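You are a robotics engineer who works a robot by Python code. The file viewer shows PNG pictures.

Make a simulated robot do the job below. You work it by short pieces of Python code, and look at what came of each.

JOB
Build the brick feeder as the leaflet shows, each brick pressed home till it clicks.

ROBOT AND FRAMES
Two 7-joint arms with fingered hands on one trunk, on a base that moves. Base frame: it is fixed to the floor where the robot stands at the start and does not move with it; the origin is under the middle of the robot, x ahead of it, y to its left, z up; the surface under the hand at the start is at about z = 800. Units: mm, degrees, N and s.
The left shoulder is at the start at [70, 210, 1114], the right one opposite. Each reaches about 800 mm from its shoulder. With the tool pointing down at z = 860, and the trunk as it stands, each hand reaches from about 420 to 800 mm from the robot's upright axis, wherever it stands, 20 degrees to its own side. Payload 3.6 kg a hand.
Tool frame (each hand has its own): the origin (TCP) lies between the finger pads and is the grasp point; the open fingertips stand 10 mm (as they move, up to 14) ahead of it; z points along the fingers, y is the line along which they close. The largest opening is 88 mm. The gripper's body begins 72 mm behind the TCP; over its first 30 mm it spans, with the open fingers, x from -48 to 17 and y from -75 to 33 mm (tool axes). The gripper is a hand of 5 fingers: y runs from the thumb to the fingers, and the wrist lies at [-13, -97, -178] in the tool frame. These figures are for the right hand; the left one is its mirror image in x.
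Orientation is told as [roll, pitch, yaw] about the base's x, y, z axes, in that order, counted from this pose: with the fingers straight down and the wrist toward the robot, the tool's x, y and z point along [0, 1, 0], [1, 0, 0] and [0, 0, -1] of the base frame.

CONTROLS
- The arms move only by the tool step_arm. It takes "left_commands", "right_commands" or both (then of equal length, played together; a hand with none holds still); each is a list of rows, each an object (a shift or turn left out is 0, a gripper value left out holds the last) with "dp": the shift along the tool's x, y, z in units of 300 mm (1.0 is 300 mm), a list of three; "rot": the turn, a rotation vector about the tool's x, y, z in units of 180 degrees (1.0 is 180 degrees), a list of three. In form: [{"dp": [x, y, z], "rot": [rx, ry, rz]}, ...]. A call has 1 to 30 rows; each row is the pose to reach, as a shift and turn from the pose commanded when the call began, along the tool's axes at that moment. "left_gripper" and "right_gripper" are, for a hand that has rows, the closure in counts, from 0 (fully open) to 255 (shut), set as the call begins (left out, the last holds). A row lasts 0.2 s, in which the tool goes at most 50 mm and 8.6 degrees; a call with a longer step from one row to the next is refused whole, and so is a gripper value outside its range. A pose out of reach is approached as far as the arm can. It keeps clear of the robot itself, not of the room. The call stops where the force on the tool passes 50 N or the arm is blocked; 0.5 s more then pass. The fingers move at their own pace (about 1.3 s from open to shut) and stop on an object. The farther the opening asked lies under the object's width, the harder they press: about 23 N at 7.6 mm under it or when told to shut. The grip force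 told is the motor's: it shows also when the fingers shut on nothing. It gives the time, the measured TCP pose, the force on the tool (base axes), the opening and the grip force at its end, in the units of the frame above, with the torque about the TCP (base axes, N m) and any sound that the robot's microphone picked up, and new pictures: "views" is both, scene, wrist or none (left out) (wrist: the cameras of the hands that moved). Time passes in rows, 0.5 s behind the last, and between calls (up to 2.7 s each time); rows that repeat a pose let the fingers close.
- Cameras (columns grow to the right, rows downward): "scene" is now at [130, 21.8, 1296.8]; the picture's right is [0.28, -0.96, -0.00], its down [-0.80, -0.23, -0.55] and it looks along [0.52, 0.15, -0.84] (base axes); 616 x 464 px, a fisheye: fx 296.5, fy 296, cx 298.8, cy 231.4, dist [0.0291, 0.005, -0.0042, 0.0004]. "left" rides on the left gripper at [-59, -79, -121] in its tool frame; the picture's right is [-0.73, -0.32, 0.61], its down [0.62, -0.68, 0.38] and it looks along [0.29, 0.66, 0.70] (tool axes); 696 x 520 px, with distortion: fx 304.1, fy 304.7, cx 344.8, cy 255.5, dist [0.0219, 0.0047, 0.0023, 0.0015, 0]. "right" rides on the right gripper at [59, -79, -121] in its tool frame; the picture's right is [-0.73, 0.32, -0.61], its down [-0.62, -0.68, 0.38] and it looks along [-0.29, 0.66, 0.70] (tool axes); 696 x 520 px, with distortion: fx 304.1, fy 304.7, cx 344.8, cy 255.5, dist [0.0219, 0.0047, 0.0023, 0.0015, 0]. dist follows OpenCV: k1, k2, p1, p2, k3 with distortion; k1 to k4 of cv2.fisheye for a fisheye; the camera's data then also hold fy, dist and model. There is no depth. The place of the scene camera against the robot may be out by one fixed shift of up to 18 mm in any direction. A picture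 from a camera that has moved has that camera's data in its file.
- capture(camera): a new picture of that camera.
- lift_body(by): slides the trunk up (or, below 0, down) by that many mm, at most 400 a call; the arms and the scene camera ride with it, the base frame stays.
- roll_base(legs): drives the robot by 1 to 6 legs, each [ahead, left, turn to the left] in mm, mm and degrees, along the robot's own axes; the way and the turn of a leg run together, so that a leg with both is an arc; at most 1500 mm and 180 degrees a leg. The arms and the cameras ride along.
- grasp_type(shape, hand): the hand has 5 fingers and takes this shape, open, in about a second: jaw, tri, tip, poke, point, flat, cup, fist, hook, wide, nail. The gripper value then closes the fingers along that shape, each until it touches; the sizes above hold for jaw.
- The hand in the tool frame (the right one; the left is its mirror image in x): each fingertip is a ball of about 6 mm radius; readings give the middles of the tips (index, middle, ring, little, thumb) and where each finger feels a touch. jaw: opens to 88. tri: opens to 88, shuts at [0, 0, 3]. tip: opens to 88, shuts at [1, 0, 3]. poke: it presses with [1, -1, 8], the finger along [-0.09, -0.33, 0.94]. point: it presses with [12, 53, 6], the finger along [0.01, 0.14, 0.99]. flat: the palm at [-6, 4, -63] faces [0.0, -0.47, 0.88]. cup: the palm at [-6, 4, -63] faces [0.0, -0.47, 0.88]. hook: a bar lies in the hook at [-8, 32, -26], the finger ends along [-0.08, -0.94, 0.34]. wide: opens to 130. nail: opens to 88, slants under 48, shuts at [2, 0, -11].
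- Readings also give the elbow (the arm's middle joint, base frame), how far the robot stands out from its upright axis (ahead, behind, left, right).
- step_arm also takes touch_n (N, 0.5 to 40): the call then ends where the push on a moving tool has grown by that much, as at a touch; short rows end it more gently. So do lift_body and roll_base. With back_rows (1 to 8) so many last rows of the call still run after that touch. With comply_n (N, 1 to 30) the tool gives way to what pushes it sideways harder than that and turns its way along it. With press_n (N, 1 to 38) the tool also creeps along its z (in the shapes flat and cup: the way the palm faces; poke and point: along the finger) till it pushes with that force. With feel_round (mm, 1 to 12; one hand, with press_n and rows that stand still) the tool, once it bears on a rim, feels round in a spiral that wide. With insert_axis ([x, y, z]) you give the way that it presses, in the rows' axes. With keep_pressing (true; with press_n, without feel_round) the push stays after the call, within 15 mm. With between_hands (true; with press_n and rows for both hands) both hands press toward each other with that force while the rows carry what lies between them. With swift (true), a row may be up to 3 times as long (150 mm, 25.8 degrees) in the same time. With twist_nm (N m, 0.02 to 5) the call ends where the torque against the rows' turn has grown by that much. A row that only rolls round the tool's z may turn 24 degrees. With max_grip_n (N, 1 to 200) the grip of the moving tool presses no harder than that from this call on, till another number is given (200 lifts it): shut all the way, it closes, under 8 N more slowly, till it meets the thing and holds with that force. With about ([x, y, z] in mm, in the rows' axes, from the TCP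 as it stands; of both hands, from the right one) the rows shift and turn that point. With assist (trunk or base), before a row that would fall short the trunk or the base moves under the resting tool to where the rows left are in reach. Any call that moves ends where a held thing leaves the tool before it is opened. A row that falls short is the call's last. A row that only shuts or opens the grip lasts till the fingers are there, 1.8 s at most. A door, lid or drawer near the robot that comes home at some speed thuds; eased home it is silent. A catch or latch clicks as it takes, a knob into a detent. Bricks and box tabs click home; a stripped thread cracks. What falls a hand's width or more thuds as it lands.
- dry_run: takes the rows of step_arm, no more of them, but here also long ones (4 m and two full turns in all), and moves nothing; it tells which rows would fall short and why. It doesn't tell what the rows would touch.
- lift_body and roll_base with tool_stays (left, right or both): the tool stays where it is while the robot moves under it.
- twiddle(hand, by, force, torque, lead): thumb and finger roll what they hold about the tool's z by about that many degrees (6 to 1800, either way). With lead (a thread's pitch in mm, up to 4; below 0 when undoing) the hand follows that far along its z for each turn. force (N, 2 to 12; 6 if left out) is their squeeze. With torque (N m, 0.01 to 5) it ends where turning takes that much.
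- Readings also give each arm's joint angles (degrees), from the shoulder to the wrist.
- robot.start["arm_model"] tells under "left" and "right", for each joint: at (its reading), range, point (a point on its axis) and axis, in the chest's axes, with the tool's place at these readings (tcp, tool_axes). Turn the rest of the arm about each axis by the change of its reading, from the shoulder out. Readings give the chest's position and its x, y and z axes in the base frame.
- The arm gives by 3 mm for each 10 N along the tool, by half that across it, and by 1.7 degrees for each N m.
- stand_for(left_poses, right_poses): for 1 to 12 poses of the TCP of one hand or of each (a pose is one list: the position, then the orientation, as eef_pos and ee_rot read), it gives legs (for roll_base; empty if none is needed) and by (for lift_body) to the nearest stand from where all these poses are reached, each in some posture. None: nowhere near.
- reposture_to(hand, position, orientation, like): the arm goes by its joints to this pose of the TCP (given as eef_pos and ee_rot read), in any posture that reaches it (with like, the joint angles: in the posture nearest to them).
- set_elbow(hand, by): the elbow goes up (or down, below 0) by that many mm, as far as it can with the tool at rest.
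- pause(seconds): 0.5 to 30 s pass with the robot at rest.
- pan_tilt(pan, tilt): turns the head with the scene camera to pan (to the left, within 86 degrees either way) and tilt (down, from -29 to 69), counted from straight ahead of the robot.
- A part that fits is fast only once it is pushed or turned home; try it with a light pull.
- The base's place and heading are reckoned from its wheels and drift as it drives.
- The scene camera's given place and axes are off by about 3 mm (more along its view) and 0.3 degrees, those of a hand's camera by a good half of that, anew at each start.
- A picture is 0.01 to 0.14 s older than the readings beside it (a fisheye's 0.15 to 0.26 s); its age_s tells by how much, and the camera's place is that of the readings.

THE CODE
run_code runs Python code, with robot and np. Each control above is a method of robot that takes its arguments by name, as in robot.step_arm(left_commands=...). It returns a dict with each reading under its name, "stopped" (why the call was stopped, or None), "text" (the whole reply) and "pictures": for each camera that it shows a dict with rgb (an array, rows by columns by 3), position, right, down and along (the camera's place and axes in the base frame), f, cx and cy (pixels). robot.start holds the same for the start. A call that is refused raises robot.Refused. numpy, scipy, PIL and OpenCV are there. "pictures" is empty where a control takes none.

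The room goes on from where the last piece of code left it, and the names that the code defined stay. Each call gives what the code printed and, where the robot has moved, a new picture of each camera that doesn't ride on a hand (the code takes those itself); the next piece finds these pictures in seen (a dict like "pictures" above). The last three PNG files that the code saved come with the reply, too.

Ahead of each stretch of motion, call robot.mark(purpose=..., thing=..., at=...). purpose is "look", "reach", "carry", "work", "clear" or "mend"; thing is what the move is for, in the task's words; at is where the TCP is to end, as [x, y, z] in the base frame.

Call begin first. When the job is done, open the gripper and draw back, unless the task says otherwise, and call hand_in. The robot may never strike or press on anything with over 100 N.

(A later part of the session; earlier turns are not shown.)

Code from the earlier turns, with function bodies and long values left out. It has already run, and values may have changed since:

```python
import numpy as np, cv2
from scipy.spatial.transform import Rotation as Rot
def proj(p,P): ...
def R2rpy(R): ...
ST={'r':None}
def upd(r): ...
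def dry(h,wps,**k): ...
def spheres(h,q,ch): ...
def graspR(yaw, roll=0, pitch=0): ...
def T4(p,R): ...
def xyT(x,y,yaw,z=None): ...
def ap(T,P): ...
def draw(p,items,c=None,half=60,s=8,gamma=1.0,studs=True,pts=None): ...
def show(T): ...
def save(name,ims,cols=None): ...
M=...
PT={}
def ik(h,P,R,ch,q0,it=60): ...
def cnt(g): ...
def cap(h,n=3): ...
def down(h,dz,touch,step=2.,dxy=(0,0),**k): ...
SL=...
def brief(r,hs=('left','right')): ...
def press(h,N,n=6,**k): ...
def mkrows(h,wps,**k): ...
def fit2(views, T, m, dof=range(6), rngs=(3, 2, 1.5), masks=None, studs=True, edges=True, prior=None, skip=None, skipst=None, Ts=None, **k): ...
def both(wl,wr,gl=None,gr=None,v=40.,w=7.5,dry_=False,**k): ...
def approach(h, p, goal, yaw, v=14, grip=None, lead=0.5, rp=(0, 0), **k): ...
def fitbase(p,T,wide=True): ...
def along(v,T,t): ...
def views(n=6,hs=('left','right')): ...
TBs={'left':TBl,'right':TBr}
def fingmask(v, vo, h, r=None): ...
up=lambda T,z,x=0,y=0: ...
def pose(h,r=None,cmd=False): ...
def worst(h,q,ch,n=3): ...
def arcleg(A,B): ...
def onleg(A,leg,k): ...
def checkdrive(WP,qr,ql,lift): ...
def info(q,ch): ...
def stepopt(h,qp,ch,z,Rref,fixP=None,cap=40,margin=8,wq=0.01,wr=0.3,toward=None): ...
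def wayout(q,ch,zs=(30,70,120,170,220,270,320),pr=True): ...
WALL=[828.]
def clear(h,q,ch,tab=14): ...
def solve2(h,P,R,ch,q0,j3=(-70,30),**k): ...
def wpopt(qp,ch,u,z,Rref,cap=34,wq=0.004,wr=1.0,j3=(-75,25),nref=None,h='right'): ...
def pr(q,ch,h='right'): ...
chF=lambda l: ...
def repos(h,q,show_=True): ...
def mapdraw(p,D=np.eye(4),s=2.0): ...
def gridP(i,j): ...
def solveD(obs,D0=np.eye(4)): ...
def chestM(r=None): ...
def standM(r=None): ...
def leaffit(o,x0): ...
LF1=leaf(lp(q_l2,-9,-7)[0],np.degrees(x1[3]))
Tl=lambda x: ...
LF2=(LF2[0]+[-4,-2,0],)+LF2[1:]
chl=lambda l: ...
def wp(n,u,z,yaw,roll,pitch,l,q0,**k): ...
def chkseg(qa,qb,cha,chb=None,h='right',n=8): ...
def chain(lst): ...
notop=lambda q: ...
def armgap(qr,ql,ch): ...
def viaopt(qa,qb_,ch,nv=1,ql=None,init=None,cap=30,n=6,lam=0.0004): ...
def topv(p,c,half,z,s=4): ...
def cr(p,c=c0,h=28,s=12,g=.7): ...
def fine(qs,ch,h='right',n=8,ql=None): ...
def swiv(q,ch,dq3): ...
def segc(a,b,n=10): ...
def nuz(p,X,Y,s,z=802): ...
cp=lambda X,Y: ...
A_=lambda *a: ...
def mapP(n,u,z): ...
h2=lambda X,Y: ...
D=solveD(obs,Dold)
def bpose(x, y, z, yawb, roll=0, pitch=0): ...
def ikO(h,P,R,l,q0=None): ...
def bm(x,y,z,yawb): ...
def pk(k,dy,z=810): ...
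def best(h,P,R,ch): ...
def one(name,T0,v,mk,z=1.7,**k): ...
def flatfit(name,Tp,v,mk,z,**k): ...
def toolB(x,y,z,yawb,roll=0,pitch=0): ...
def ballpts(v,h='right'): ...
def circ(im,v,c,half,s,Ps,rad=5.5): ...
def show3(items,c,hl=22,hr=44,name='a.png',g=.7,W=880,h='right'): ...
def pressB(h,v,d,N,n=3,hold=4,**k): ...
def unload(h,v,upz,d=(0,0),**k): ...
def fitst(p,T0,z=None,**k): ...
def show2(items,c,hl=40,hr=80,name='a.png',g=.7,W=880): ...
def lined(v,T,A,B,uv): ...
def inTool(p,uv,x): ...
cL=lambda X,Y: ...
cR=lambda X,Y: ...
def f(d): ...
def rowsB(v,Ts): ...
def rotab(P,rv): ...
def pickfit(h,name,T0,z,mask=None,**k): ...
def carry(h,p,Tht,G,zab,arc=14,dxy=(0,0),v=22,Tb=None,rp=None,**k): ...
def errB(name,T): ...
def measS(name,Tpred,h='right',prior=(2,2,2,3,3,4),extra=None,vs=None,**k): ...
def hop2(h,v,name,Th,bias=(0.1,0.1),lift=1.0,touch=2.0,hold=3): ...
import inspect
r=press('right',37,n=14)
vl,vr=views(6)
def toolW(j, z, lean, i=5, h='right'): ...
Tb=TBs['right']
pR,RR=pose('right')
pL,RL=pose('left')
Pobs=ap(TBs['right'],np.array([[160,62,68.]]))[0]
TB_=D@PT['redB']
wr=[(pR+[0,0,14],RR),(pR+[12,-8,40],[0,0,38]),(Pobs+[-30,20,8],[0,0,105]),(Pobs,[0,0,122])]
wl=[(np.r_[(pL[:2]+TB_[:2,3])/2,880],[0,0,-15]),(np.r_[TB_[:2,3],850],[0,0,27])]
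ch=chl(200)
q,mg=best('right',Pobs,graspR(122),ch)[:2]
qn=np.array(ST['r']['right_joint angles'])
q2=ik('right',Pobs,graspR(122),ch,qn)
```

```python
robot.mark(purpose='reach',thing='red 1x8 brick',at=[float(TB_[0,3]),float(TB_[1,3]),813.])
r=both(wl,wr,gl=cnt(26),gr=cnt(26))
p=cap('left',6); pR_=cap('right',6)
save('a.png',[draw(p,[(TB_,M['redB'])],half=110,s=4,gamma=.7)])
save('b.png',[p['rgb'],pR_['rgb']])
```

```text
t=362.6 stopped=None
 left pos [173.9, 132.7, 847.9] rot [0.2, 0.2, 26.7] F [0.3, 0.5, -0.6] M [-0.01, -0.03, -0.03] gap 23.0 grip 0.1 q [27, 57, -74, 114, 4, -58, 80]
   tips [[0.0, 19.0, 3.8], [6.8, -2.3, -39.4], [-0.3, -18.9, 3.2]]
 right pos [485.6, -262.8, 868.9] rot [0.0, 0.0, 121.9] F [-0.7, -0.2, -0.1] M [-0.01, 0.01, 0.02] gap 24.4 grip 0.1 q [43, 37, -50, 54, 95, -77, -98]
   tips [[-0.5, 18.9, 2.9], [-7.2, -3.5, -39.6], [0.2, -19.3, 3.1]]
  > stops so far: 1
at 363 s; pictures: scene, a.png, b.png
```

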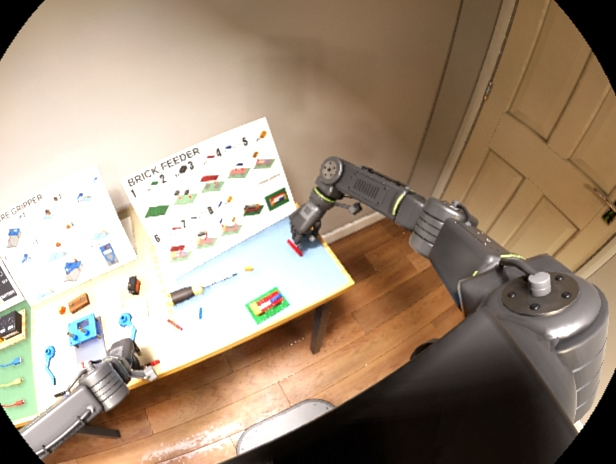

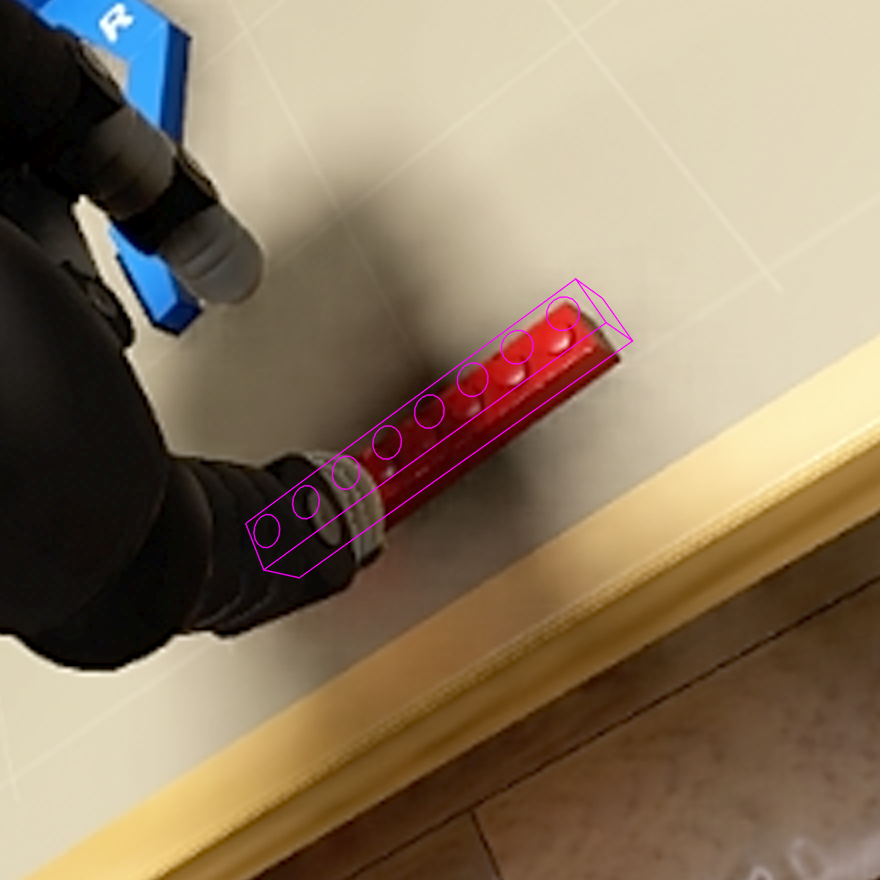

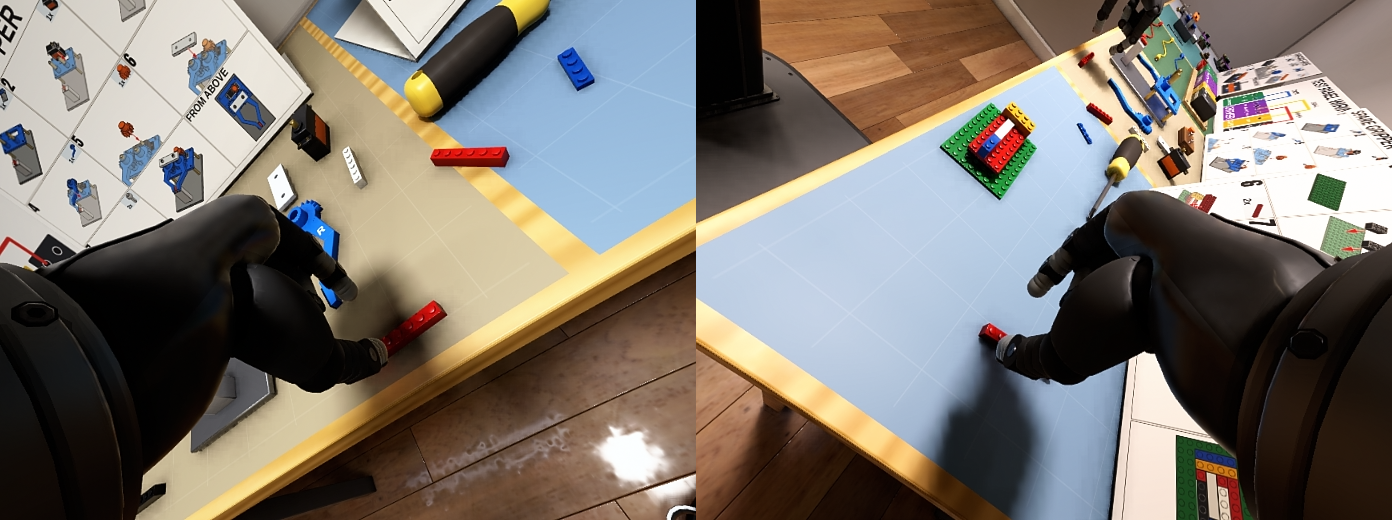

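```python
p,Tp=pickfit('left','redB',TB_,800.3,mask='red')
print(show(p['tool']))
```

```text
redB [170.49 130.72 800.3    0.     0.   -61.72] (0.2, 61) tool in part [  -1.24    3.65   47.75 -179.85   -0.31  178.5 ]
[ 173.11  133.54  848.05 -179.85   -0.31  116.77]
at 363 s; pictures: a.png
```

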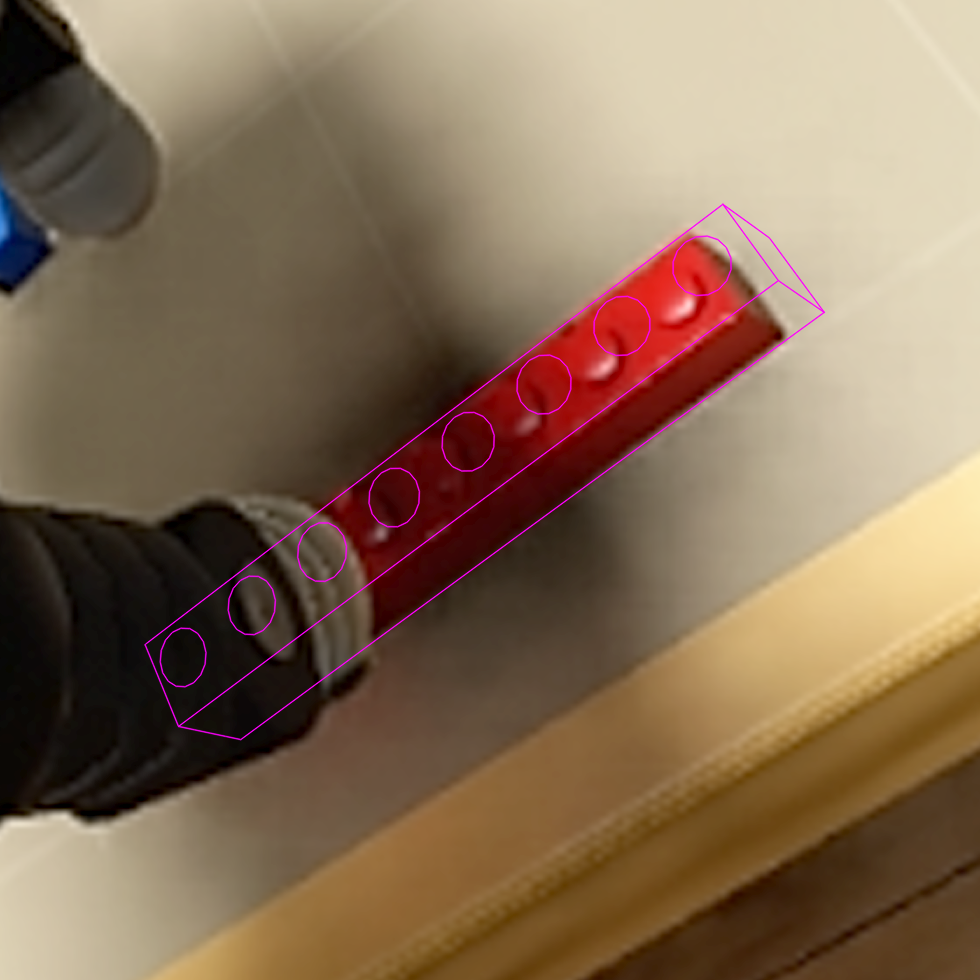

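```python
mk=fingmask(p,p,'left')
T,e=fit2([p],Tp@xyT(-3.6,0,0,0),M['redB'],dof=(0,1,5),rngs=(3,2,1.5),masks=[mk],inner=True); print(show(T),e,show(np.linalg.inv(T)@p['tool']))
Tp=T
save('a.png',[draw(p,[(T,M['redB'])],half=70,s=7,gamma=.7)])
```

```text
[168.84 133.63 800.3    0.     0.   -61.94] (0.22, 127) [   2.09    3.73   47.75 -179.85   -0.31  178.71]
at 363 s; pictures: a.png
```

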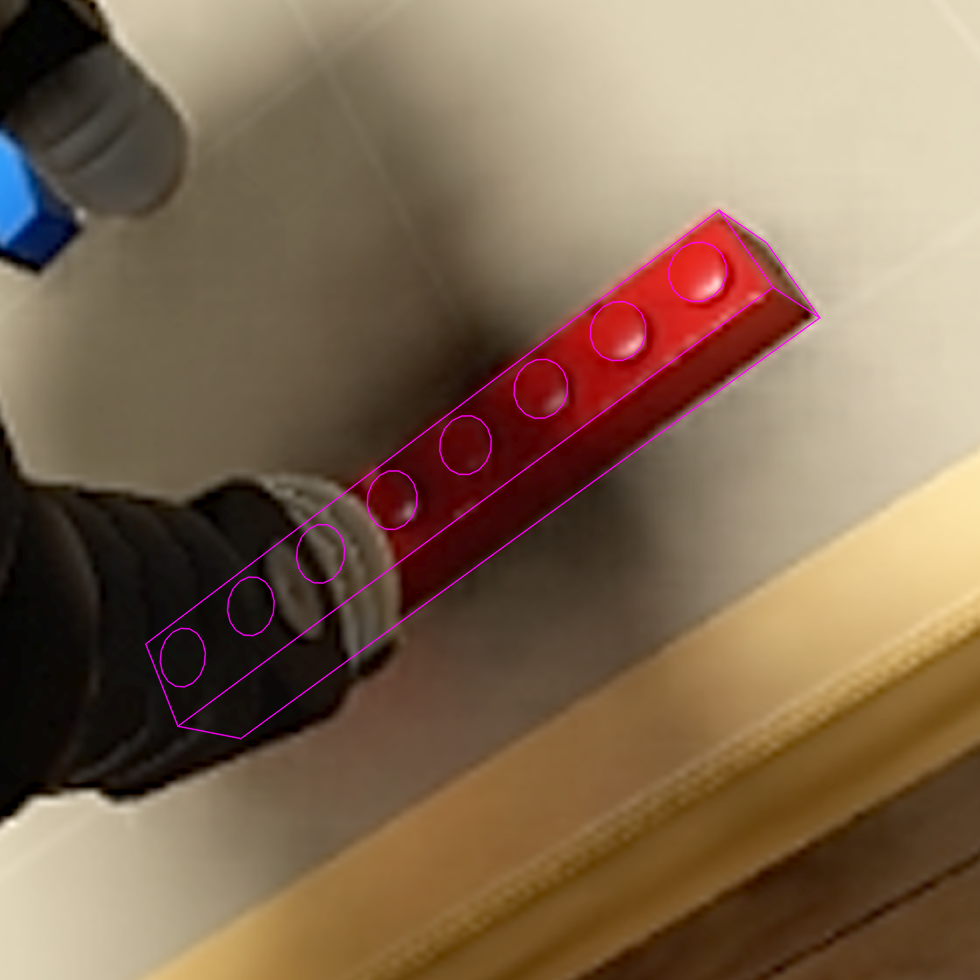

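```python
goal=ap(Tp,np.array([[-3.,-0.5,19.]]))[0]
r=approach('left',p,goal,28.0,rp=(0,-4))
p2=cap('left',6)
T,e=fit2([p2],Tp,M['redB'],dof=(0,1,5),rngs=(4,3,2,1.5),masks=[fingmask(p2,p2,'left')],inner=True); print(show(T),e,show(np.linalg.inv(T)@p2['tool']))
T6,e=fit2([p2],T,M['redB'],dof=(0,1,2,5),rngs=(2,1.5),masks=[fingmask(p2,p2,'left')],inner=True); print(show(T6),e,show(np.linalg.inv(T6)@p2['tool']))
save('a.png',[draw(p2,[(T,M['redB'])],half=90,s=5,gamma=.7)])
```

```text
t=364.1 stopped=None
 left pos [169.3, 136.7, 818.7] rot [-0.2, -4.0, 28.2] F [0.6, -0.4, -0.3] M [0.02, 0.02, -0.02] gap 23.0 grip 0.2 q [23, 56, -75, 110, -8, -54, 88]
   tips [[0.0, 19.0, 3.8], [6.8, -2.3, -39.4], [-0.3, -18.9, 3.2]]
  > stops so far: 1
[168.5  133.7  800.3    0.     0.   -62.14] (0.23, 149) [  -2.9    -0.14   19.29  176.07    0.16 -179.69]
[169.02 134.29 799.27   0.     0.   -62.19] (0.19, 150) [  -2.62   -0.88   20.33  176.07    0.16 -179.64]
at 364 s; pictures: scene, a.png
```

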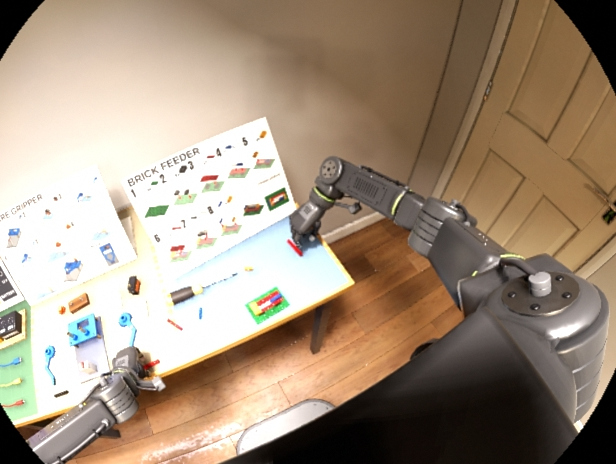

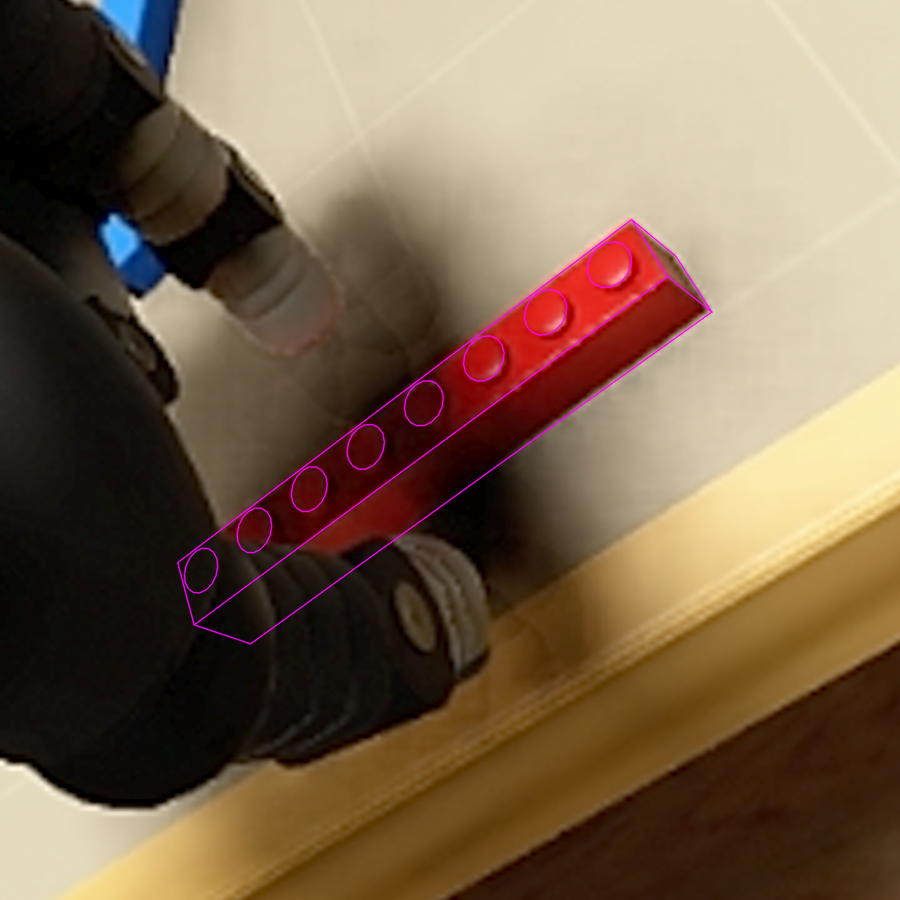

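```python
Tp=T
r=down('left',6.4,2.0,step=2.2)
p3=cap('left',4); T,e=fit2([p3],Tp,M['redB'],dof=(0,1,5),rngs=(3,2,1.5),masks=[fingmask(p3,p3,'left')],inner=True); print(show(T),e,show(np.linalg.inv(T)@p3['tool']))
r=upd(robot.step_arm(left_commands=[{'dp':[0,0,0]}],left_gripper=255,max_grip_n=7)); brief(r,('left',))
p3=cap('left',6); T,e=fit2([p3],T,M['redB'],dof=(0,1,5),rngs=(4,3,2,1.5),masks=[fingmask(p3,p3,'left')],inner=True); print(show(T),e,show(np.linalg.inv(T)@p3['tool']))
Tp=T
save('a.png',[draw(p3,[(T,M['redB'])],half=90,s=5,gamma=.7)])
```

```text
t=365.1 stopped=None
 left pos [168.6, 136.3, 813.2] rot [-0.2, -4.0, 28.2] F [0.5, -0.2, 0.5] M [-0.01, 0.02, -0.01] gap 23.0 grip 0.0 q [22, 55, -75, 108, -9, -54, 89]
   tips [[0.0, 19.0, 3.8], [6.8, -2.3, -39.4], [-0.3, -18.9, 3.2]]
  > stops so far: 1
[168.15 133.2  800.3    0.     0.   -62.05] (0.24, 155) [  -3.15    1.56   11.9   176.05    0.08 -179.59]
t=366.7 stopped=None
 left pos [168.4, 136.2, 813.0] rot [-0.2, -4.0, 28.2] F [0.5, 0.1, 0.4] M [0.04, -0.02, 0.0] gap 3.0 grip 7.1 q [22, 55, -75, 108, -9, -54, 89]
   tips [[-0.8, 7.0, 3.2], [7.8, -2.7, -45.5], [0.8, -8.1, 2.0]]
  > left_mean force: [0.11, -0.23, 0.19]
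  > left_touch: [[-0.5, 3.6, 2.9], -, -, -, [0.0, -4.2, 2.7]]
  > stops so far: 1
[167.64 133.01 800.3    0.     0.   -68.61] (0.14, 105) [  -3.22    1.64   11.77  176.07    0.08 -173.02]
at 367 s; pictures: scene, a.png
```

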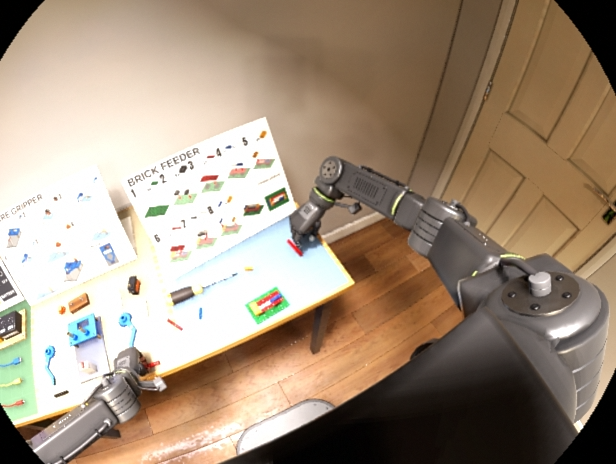

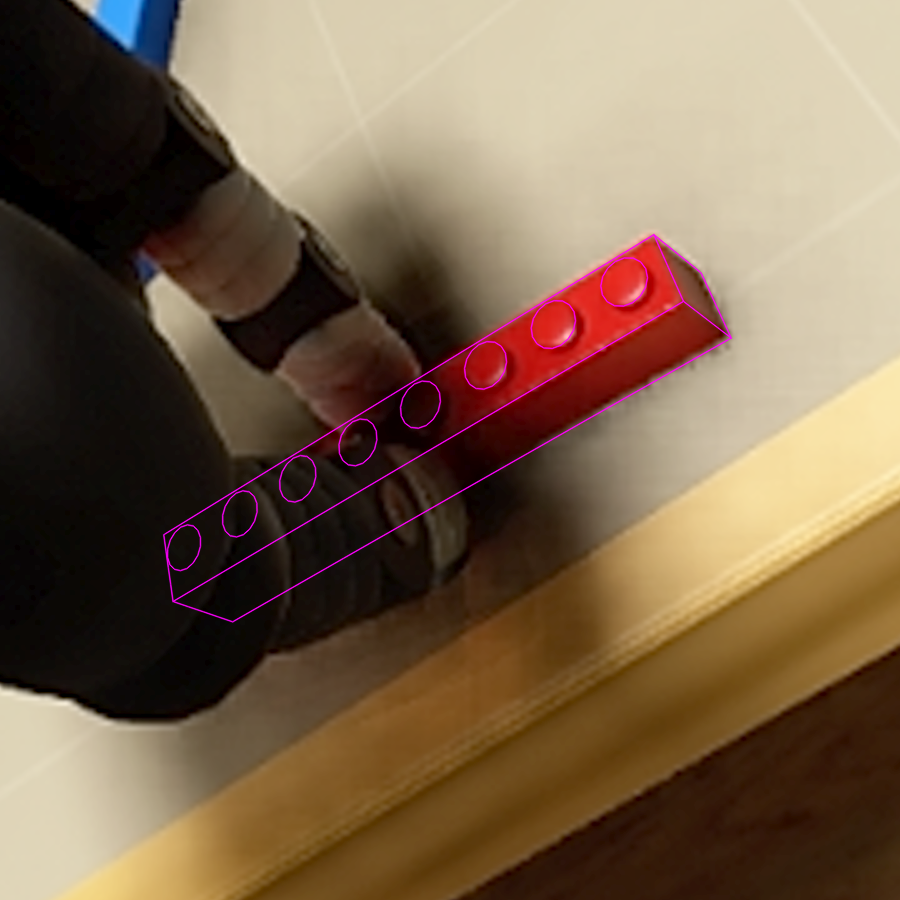

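```python
Tht=np.linalg.inv(p3['tool'])@Tp; print(show(Tht))
Tg=TBs['left']@up(SL['redN'],14,2,-1)@np.linalg.inv(Tht); print(Tg[:3,3],R2rpy(Tg[:3,:3]))
ql=ik('left',Tg[:3,3],Tg[:3,:3],chl(200),np.array(ST['r']['left_joint angles'])); print(np.round(ql[0]),ql[1])
qb=best('left',Tg[:3,3]-[0,0,14],Tg[:3,:3],chl(200)); print(np.round(qb[0]),qb[1])
print(np.round(armgap(np.array(ST['r']['right_joint angles']),qb[0],chl(200)).min()))
p0,Ra=pose('left')
dry('left',[(p0+[0,0,20],Ra),(Tg[:3,3]+[0,0,10],Tg[:3,:3]),(Tg[:3,3]-[0,0,14],Tg[:3,:3])])
```

```text
[  -2.98   -2.82   11.61  176.09    0.39 -173.03]
[ 347.2  -164.81  841.68] [-0.21 -3.9  37.43]
[  6. -18. -49.  74. -44. -75.  69.] 5.331288476445177
[  8. -17. -50.  71. -43. -74.  72.] 6.276018196474613
124.0
every row is in reach
left fingertips at the last pose, as now bent (base frame): [[354.0, -161.0, 825.0], [339.0, -162.0, 873.0], [327.0, -153.0, 878.0], [322.0, -146.0, 883.0], [341.0, -168.0, 825.0]]
at 367 s; pictures: scene
```

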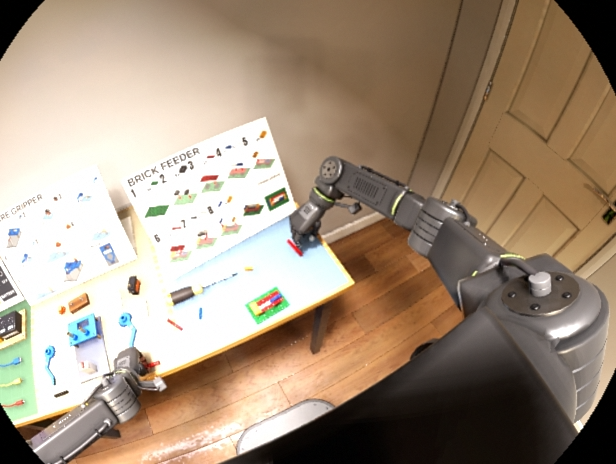

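```python
robot.mark(purpose='carry',thing='red 1x8 brick',at=[float(x) for x in Tg[:3,3]-[0,0,13]])
r=carry('left',p3,Tht,SL['redN'],14,arc=16,dxy=(2,-1),v=30)
vl,vr=views(6)
Tpred=vl['tool']@Tht; print(show(vl['tool']),errB('redN',Tpred))
M['redN']=M['redF']=M['redB']
show2([(Tpred,M['redN']),(SL['slope'],M['slope']),(SL['orange'],M['orange'])],(8,-8,25),hl=110,hr=60)
```

```text
t=371.6 stopped=None
 left pos [346.6, -162.9, 842.7] rot [-0.2, -3.8, 37.6] F [0.7, -0.3, 0.2] M [-0.03, 0.01, -0.01] gap 3.7 grip 6.7 q [59, -11, -116, 72, 25, -81, 120]
   tips [[-2.1, 7.0, 3.3], [6.5, -2.0, -49.7], [-1.0, -8.0, 1.8]]
  > left_touch: [[-0.3, 3.8, 3.3], -, -, -, [-0.6, -3.9, 2.9]]
  > stops so far: 1
base left [ 340.21 -155.84  799.87    0.02    0.02  -57.57] (0.38, 139)
base right [ 337.42 -154.45  795.93   -0.05    0.02  -57.81] (0.39, 259)
[   9.5     0.49   43.05  176.23    0.34 -174.89] [ 4.73 10.72 15.3  -0.12 -0.28 -1.87]
at 372 s; pictures: scene, a.png
```

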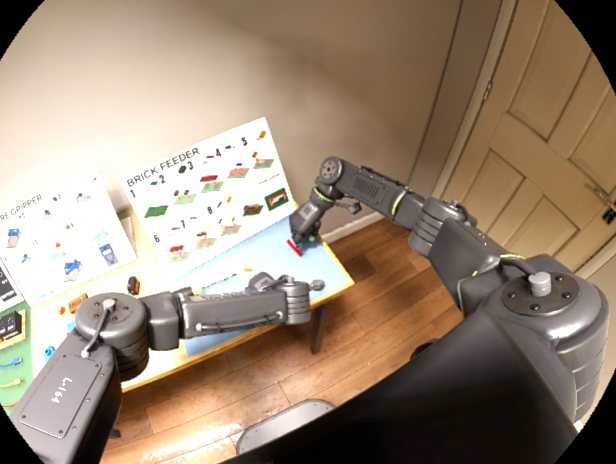

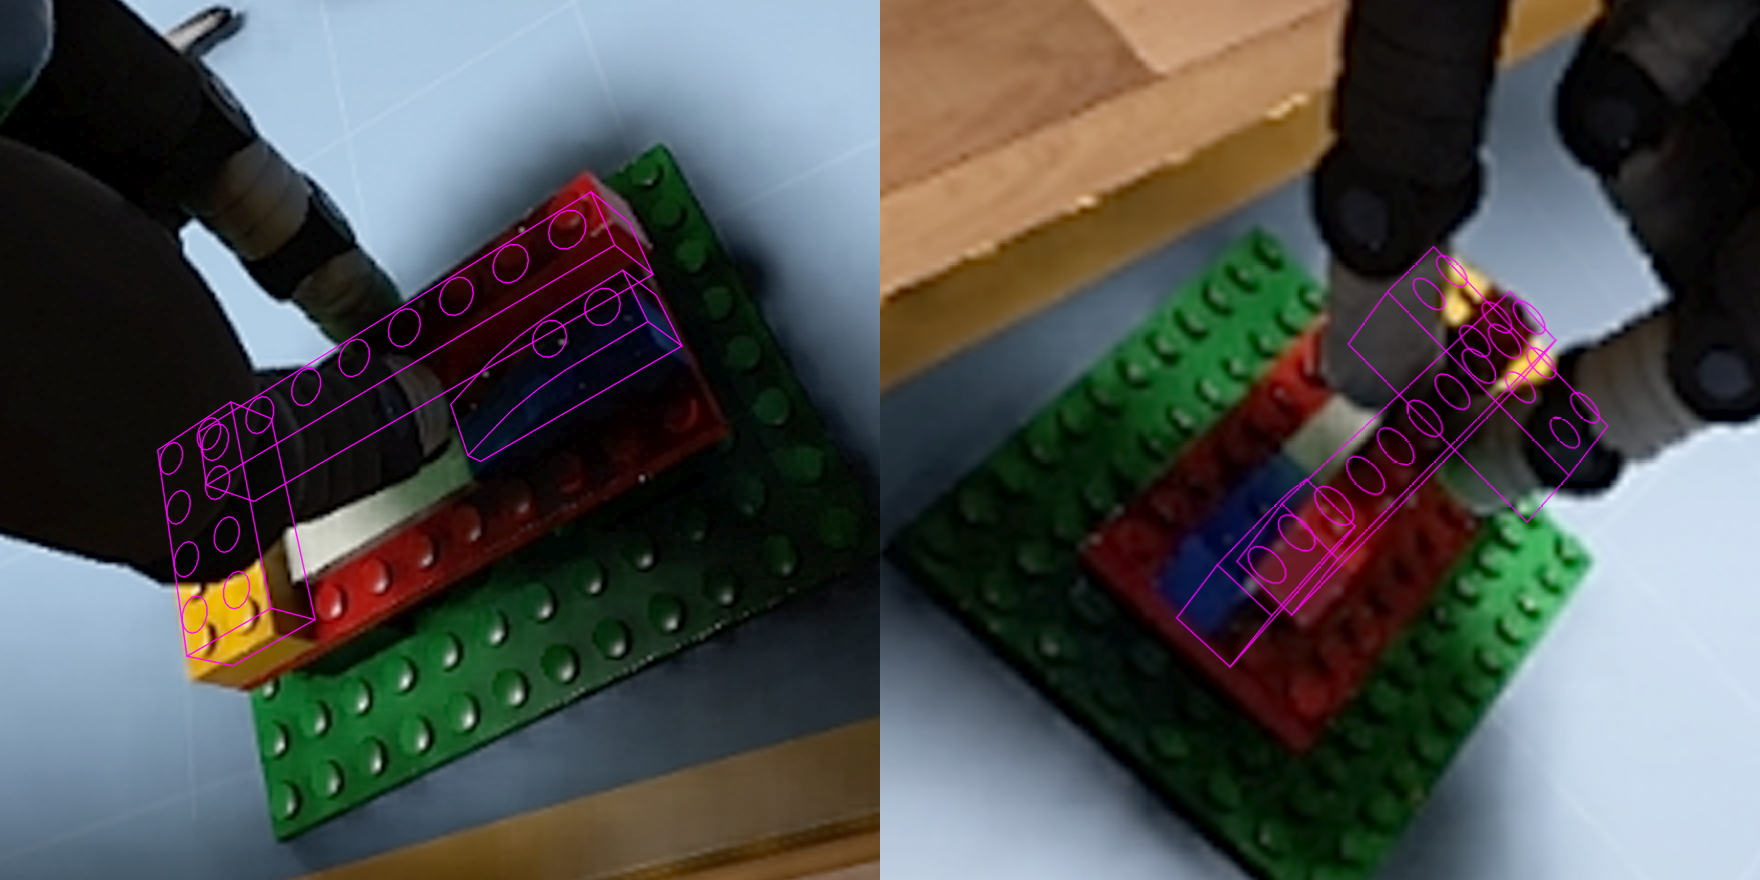

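```python
pl=cap('left',8); prr=cap('right',8)
Tl=fitbase(pl,TBs['left']); Tr=fitbase(prr,TBs['right'])
def allparts(T,nms=('plate','tile','slope','orange')): return [(T,M['base'])]+[(T@SL[n],M[n]) for n in nms]
save('a.png',[cv2.resize(np.array(draw(pl,allparts(Tl,('plate',)),c=proj(pl,Tl[:3,3]).ravel(),half=150,s=3,gamma=.55)),(900,900)),cv2.resize(np.array(draw(prr,allparts(Tr,('plate',)),c=proj(prr,Tr[:3,3]).ravel(),half=75,s=6,gamma=.55)),(900,900))])
Tr0=fitbase(pR_,Tr)
```

```text
base left [ 337.31 -157.72  800.02    0.07   -0.04  -57.57] (0.12, 281)
base right [ 334.99 -158.47  797.96   -0.02   -0.04  -57.51] (0.15, 492)
base right [ 334.93 -157.62  798.32   -0.08    0.11  -57.53] (0.15, 540)
at 372 s; pictures: a.png
```

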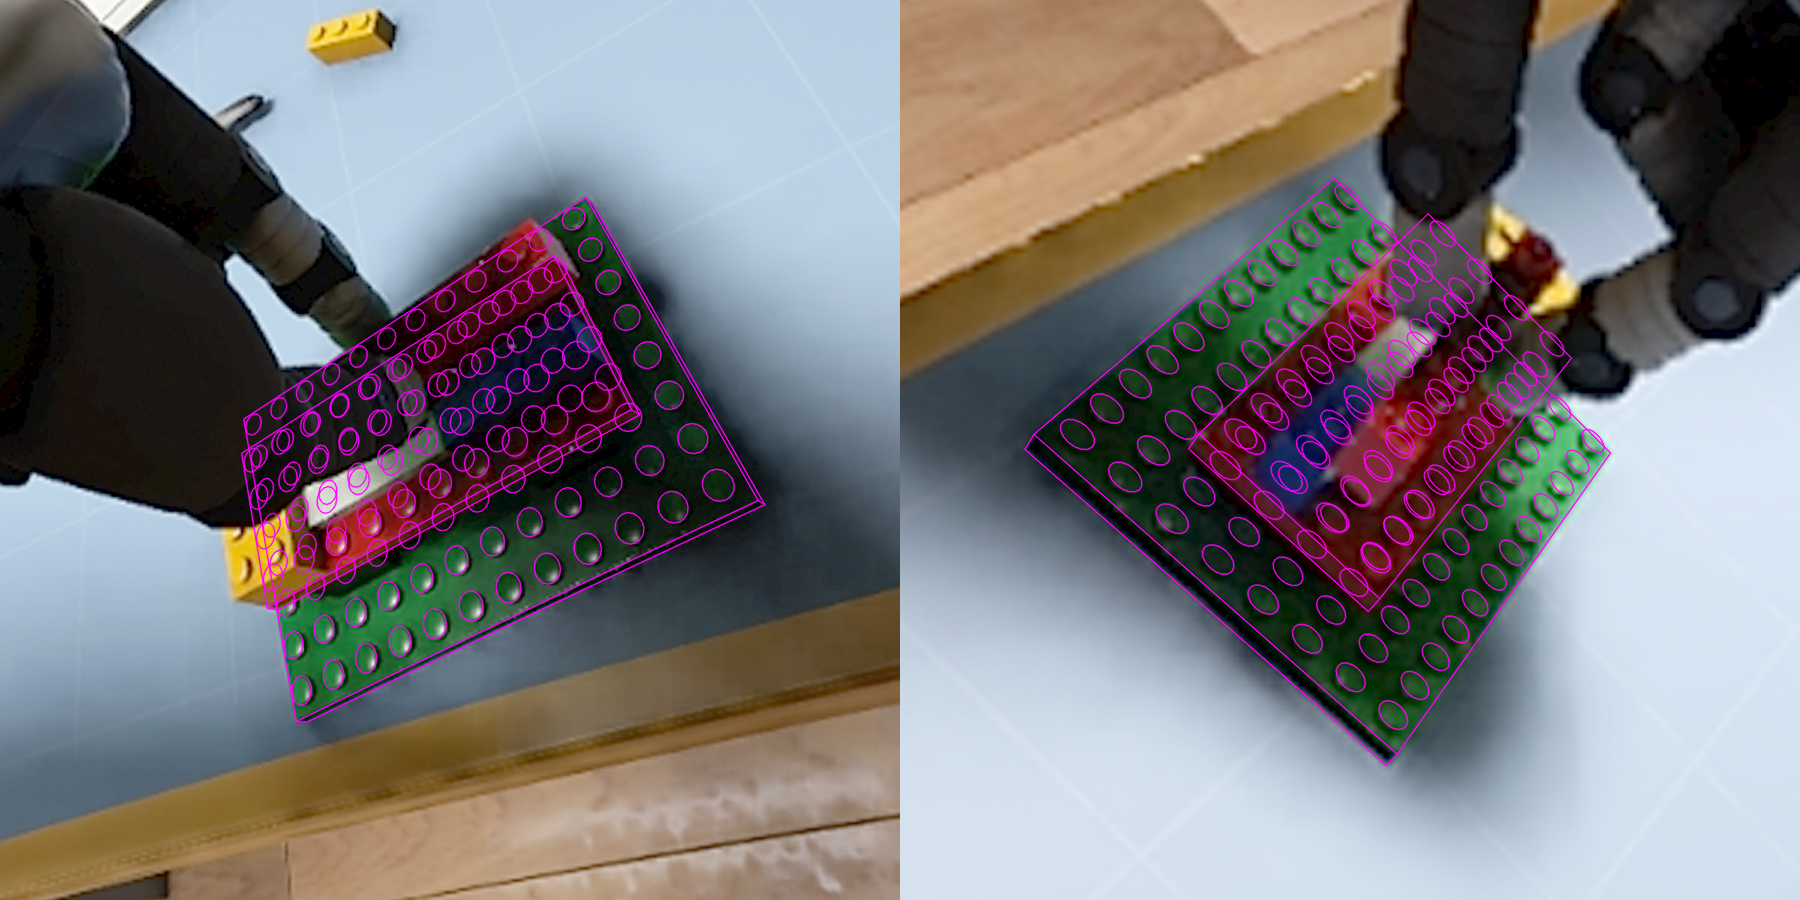

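```python
TBs['left']=Tl; TBs['right']=Tr
vl,vr=views(8)
Tpred=vl['tool']@Tht; print(show(vl['tool']),errB('redN',Tpred))
Th=measS('redN',Tpred,h='left',prior=(2,2,2,4,3,3))
show2([(Th,M['redN'])],Th[:3,3]+[0,0,5],hl=100,hr=55,g=.5)
```

```text
base left [ 337.3  -157.72  800.02    0.07   -0.04  -57.58] (0.13, 286)
base right [ 334.99 -158.47  797.96   -0.01   -0.04  -57.51] (0.15, 493)
[   9.53    3.99   42.89  176.27    0.28 -174.89] [ 4.74 14.22 15.14 -0.18 -0.22 -1.87]
redN err(i,j,z,r,p,yaw) [ 5.77 14.96 14.68  0.43 -1.07  1.64] (0.21, 213)  pred [ 4.74 14.22 15.14 -0.18 -0.22 -1.87]
at 372 s; pictures: a.png
```

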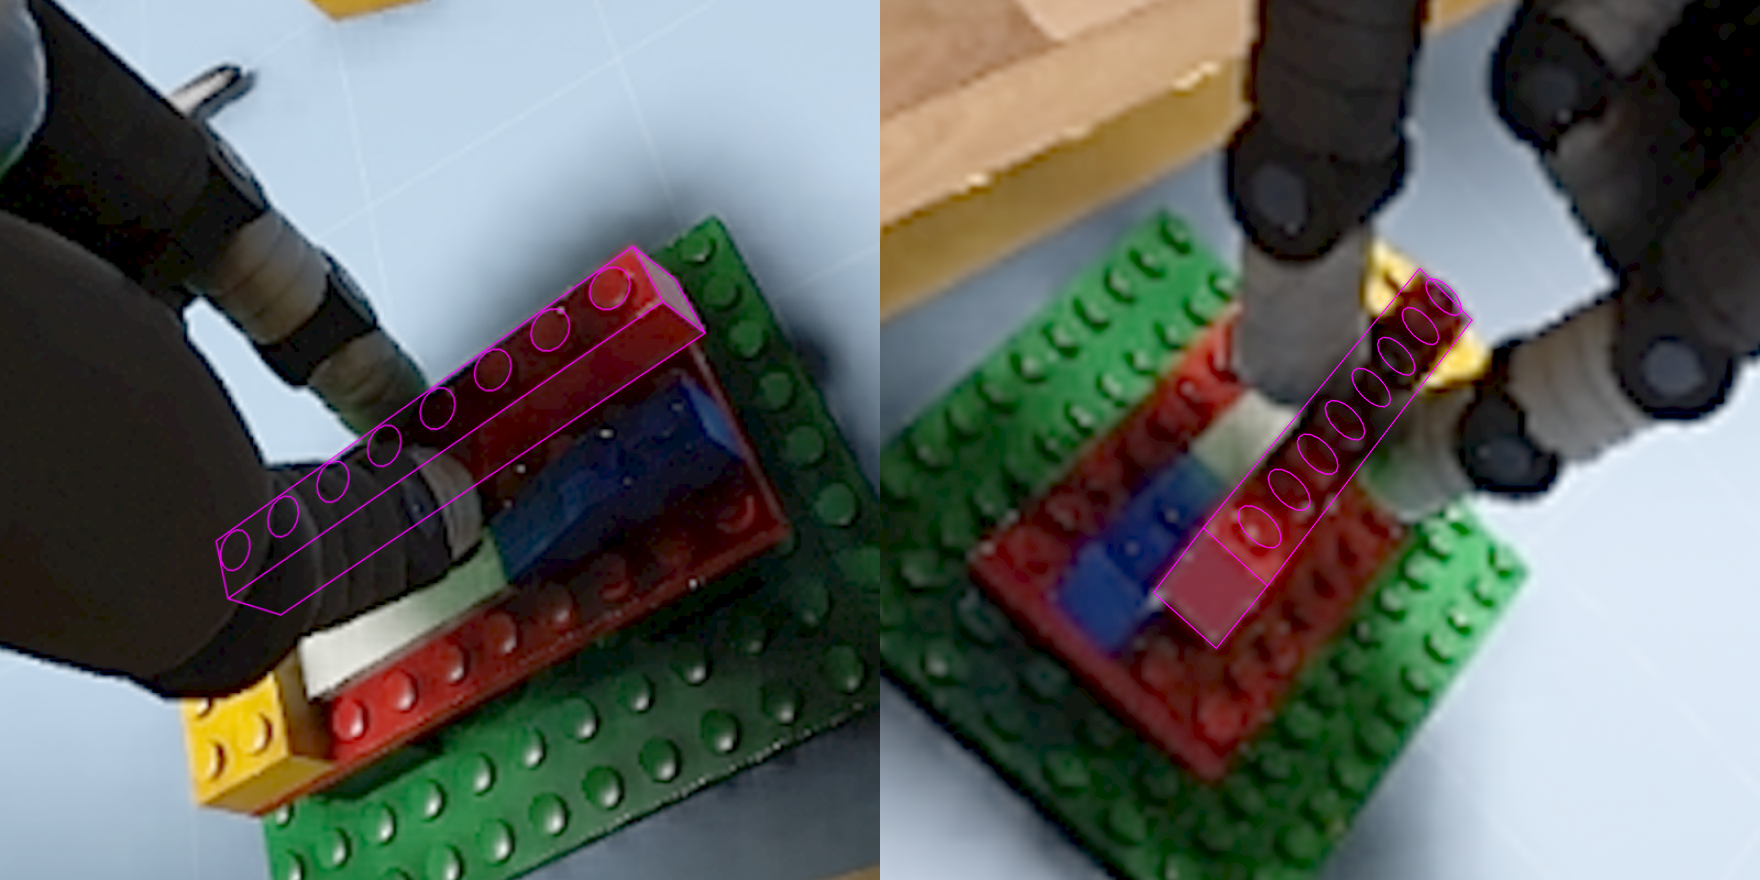

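```python
def toolfor(v,Th,G,tilt=True):
    # tool pose (plate frame) that puts the held brick at G
    return G@np.linalg.inv(Th)@v['tool']
def lerpT(A,B,k):
    rv=Rot.from_matrix(B[:3,:3]@A[:3,:3].T).as_rotvec()
    return T4(A[:3,3]+(B[:3,3]-A[:3,3])*k,Rot.from_rotvec(rv*k).as_matrix()@A[:3,:3])
def play(h,v,Ts,**k):
    r=upd(robot.step_arm(**{h+'_commands':rowsB(v,Ts)},**k)); brief(r,(h,)); return r
T0=vl['tool']; T1=toolfor(vl,Th,up(SL['redN'],13.5,1.6,-1.4)); T2=toolfor(vl,Th,up(SL['redN'],5.,1.2,-1.0))
Ts=[lerpT(T0,T1,k) for k in (.3,.7,1,1)]+[lerpT(T1,T2,k) for k in (.35,.7,1,1,1)]
r=play('left',vl,Ts)
Tht=np.linalg.inv(T0)@Th
vl,vr=views(8); Th=measS('redN',vl['tool']@Tht,h='left',prior=(2,2,2,4,3,3))
show2([(Th,M['redN'])],Th[:3,3]+[0,0,5],hl=100,hr=55,g=.5)
```

```text
t=373.6 stopped=None
 left pos [331.4, -170.1, 832.4] rot [1.2, -3.4, 36.0] F [0.1, -0.1, 0.7] M [0.0, 0.0, -0.03] gap 3.7 grip 6.9 q [59, -11, -118, 73, 26, -81, 120]
   tips [[-2.1, 7.0, 3.3], [6.5, -2.0, -49.7], [-1.0, -8.0, 1.8]]
  > left_mean force: [0.48, 0.01, -0.19]
  > left_touch: [[-1.7, 4.8, 3.0], -, -, -, [-0.8, -4.5, 2.6]]
  > stops so far: 1
base left [ 337.39 -158.19  799.89    0.11   -0.02  -57.59] (0.14, 367)
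base right [ 334.61 -158.04  797.56   -0.02   -0.06  -57.56] (0.14, 462)
redN err(i,j,z,r,p,yaw) [ 1.3  -0.37  4.88  0.25  0.3   0.4 ] (0.23, 250)  pred [ 1.24 -0.4   4.8  -0.08  0.32  0.24]
at 374 s; pictures: scene, a.png
```

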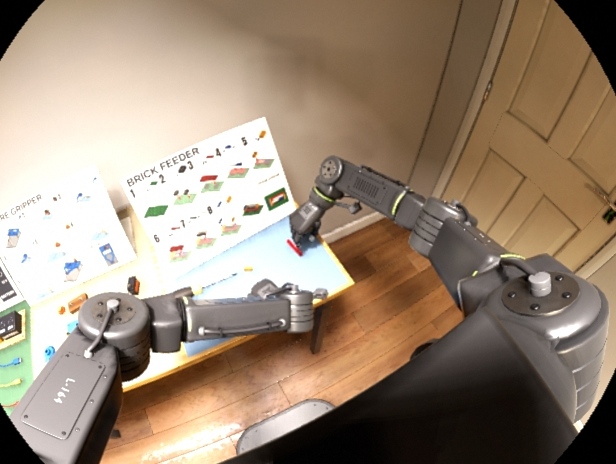

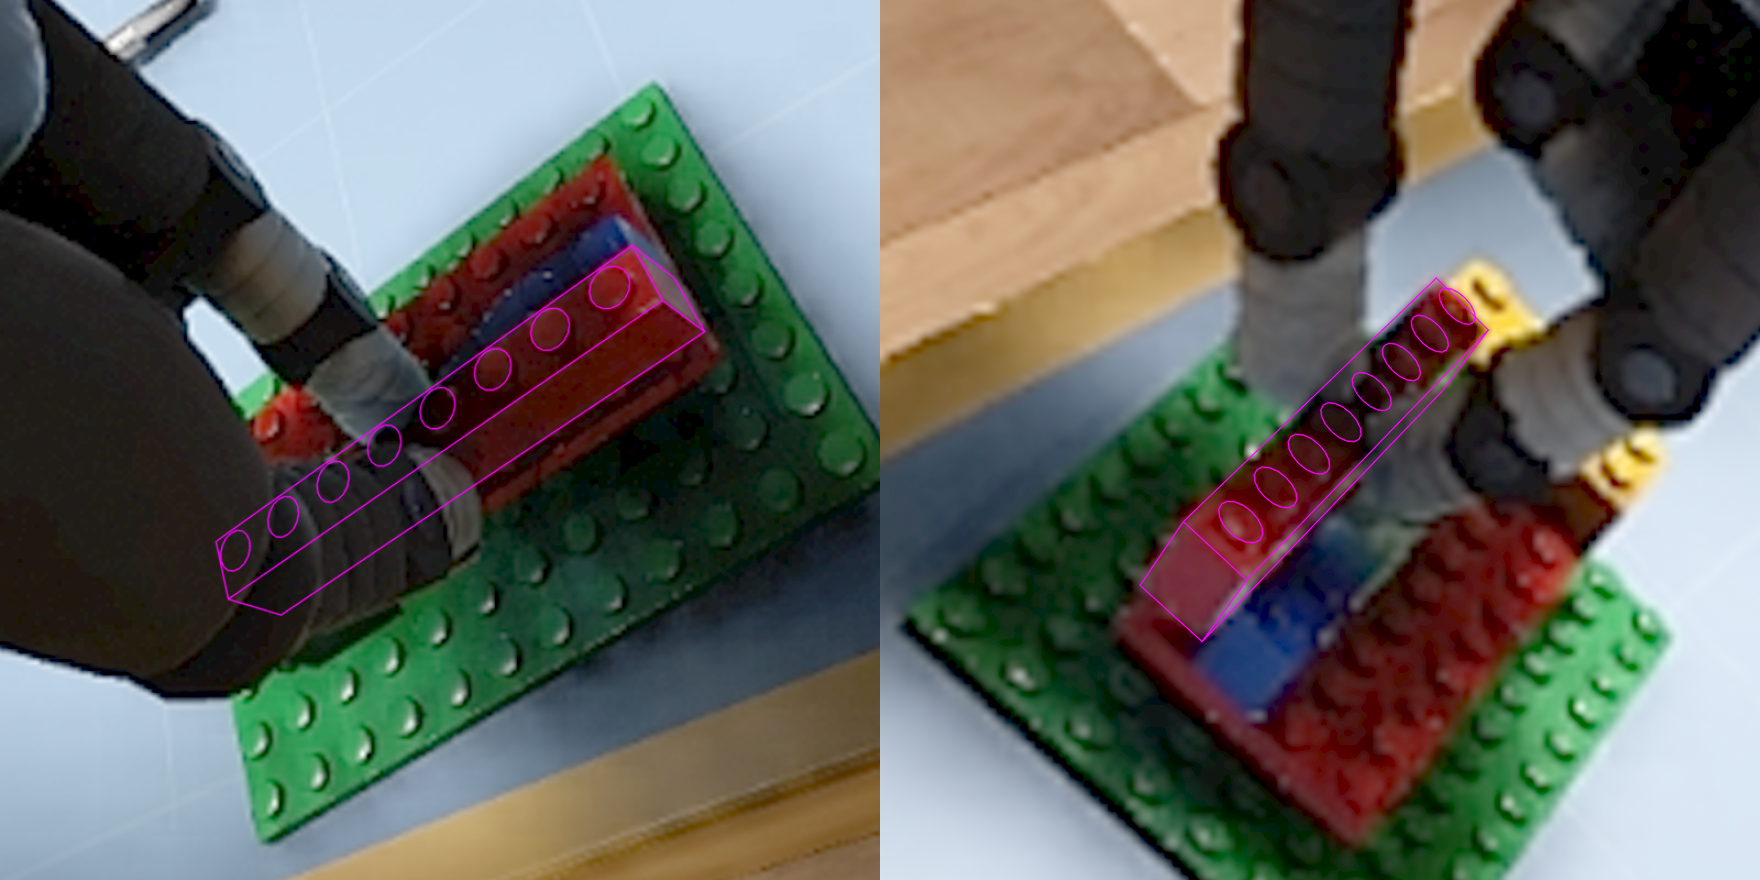

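```python
T0=vl['tool']; Tht=np.linalg.inv(T0)@Th
T1=toolfor(vl,Th,up(SL['redN'],3.4,0.05,0.3))
r=play('left',vl,[lerpT(T0,T1,k) for k in (.5,1,1,1,1)])
r=down('left',3.5,2.0,step=0.6)
vl,vr=views(8); Th=measS('redN',vl['tool']@Tht,h='left',prior=(2,2,2,4,3,3))
show2([(Th,M['redN'])],Th[:3,3]+[0,0,5],hl=100,hr=55,g=.5)
```

```text
t=374.7 stopped=None
 left pos [332.7, -167.3, 831.6] rot [0.7, -3.3, 35.4] F [1.0, 0.8, -0.6] M [-0.01, 0.0, 0.06] gap 3.7 grip 6.2 q [58, -10, -117, 74, 24, -81, 119]
   tips [[-2.1, 7.0, 3.3], [6.5, -2.0, -49.7], [-1.0, -8.0, 1.8]]
  > left_mean force: [0.13, -0.25, 0.09]
  > left_touch: [[-0.8, 3.7, 3.0], -, -, -, [-0.8, -4.2, 3.5]]
  > stops so far: 1
t=376.8 stopped=stopped in row 6 (left hand): the force on the tool changed by as much as was asked; the commanded pose now lies on the row's line, as far along as the tool got
 left pos [332.2, -168.4, 829.6] rot [0.7, -3.3, 35.4] F [0.1, 0.2, 1.0] M [0.0, 0.01, 0.0] gap 2.8 grip 6.9 q [57, -10, -115, 72, 22, -81, 118]
   tips [[-0.8, 6.7, 2.9], [6.5, -2.0, -49.7], [0.3, -8.9, 1.9]]
  > left_touch: [[-1.4, 3.3, 2.4], -, -, -, [-0.7, -3.7, 2.6]]
  > stops so far: 1
base left [ 337.38 -157.51  799.07    0.14   -0.03  -57.42] (0.14, 353)
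base right [ 335.29 -158.3   797.76   -0.     -0.09  -57.41] (0.14, 485)
redN err(i,j,z,r,p,yaw) [ 0.88  0.24  1.75 -0.29  0.01  0.01] (0.25, 230)  pred [ 1.12  0.51  1.62  0.   -0.12 -0.35]
at 377 s; pictures: scene, a.png
```

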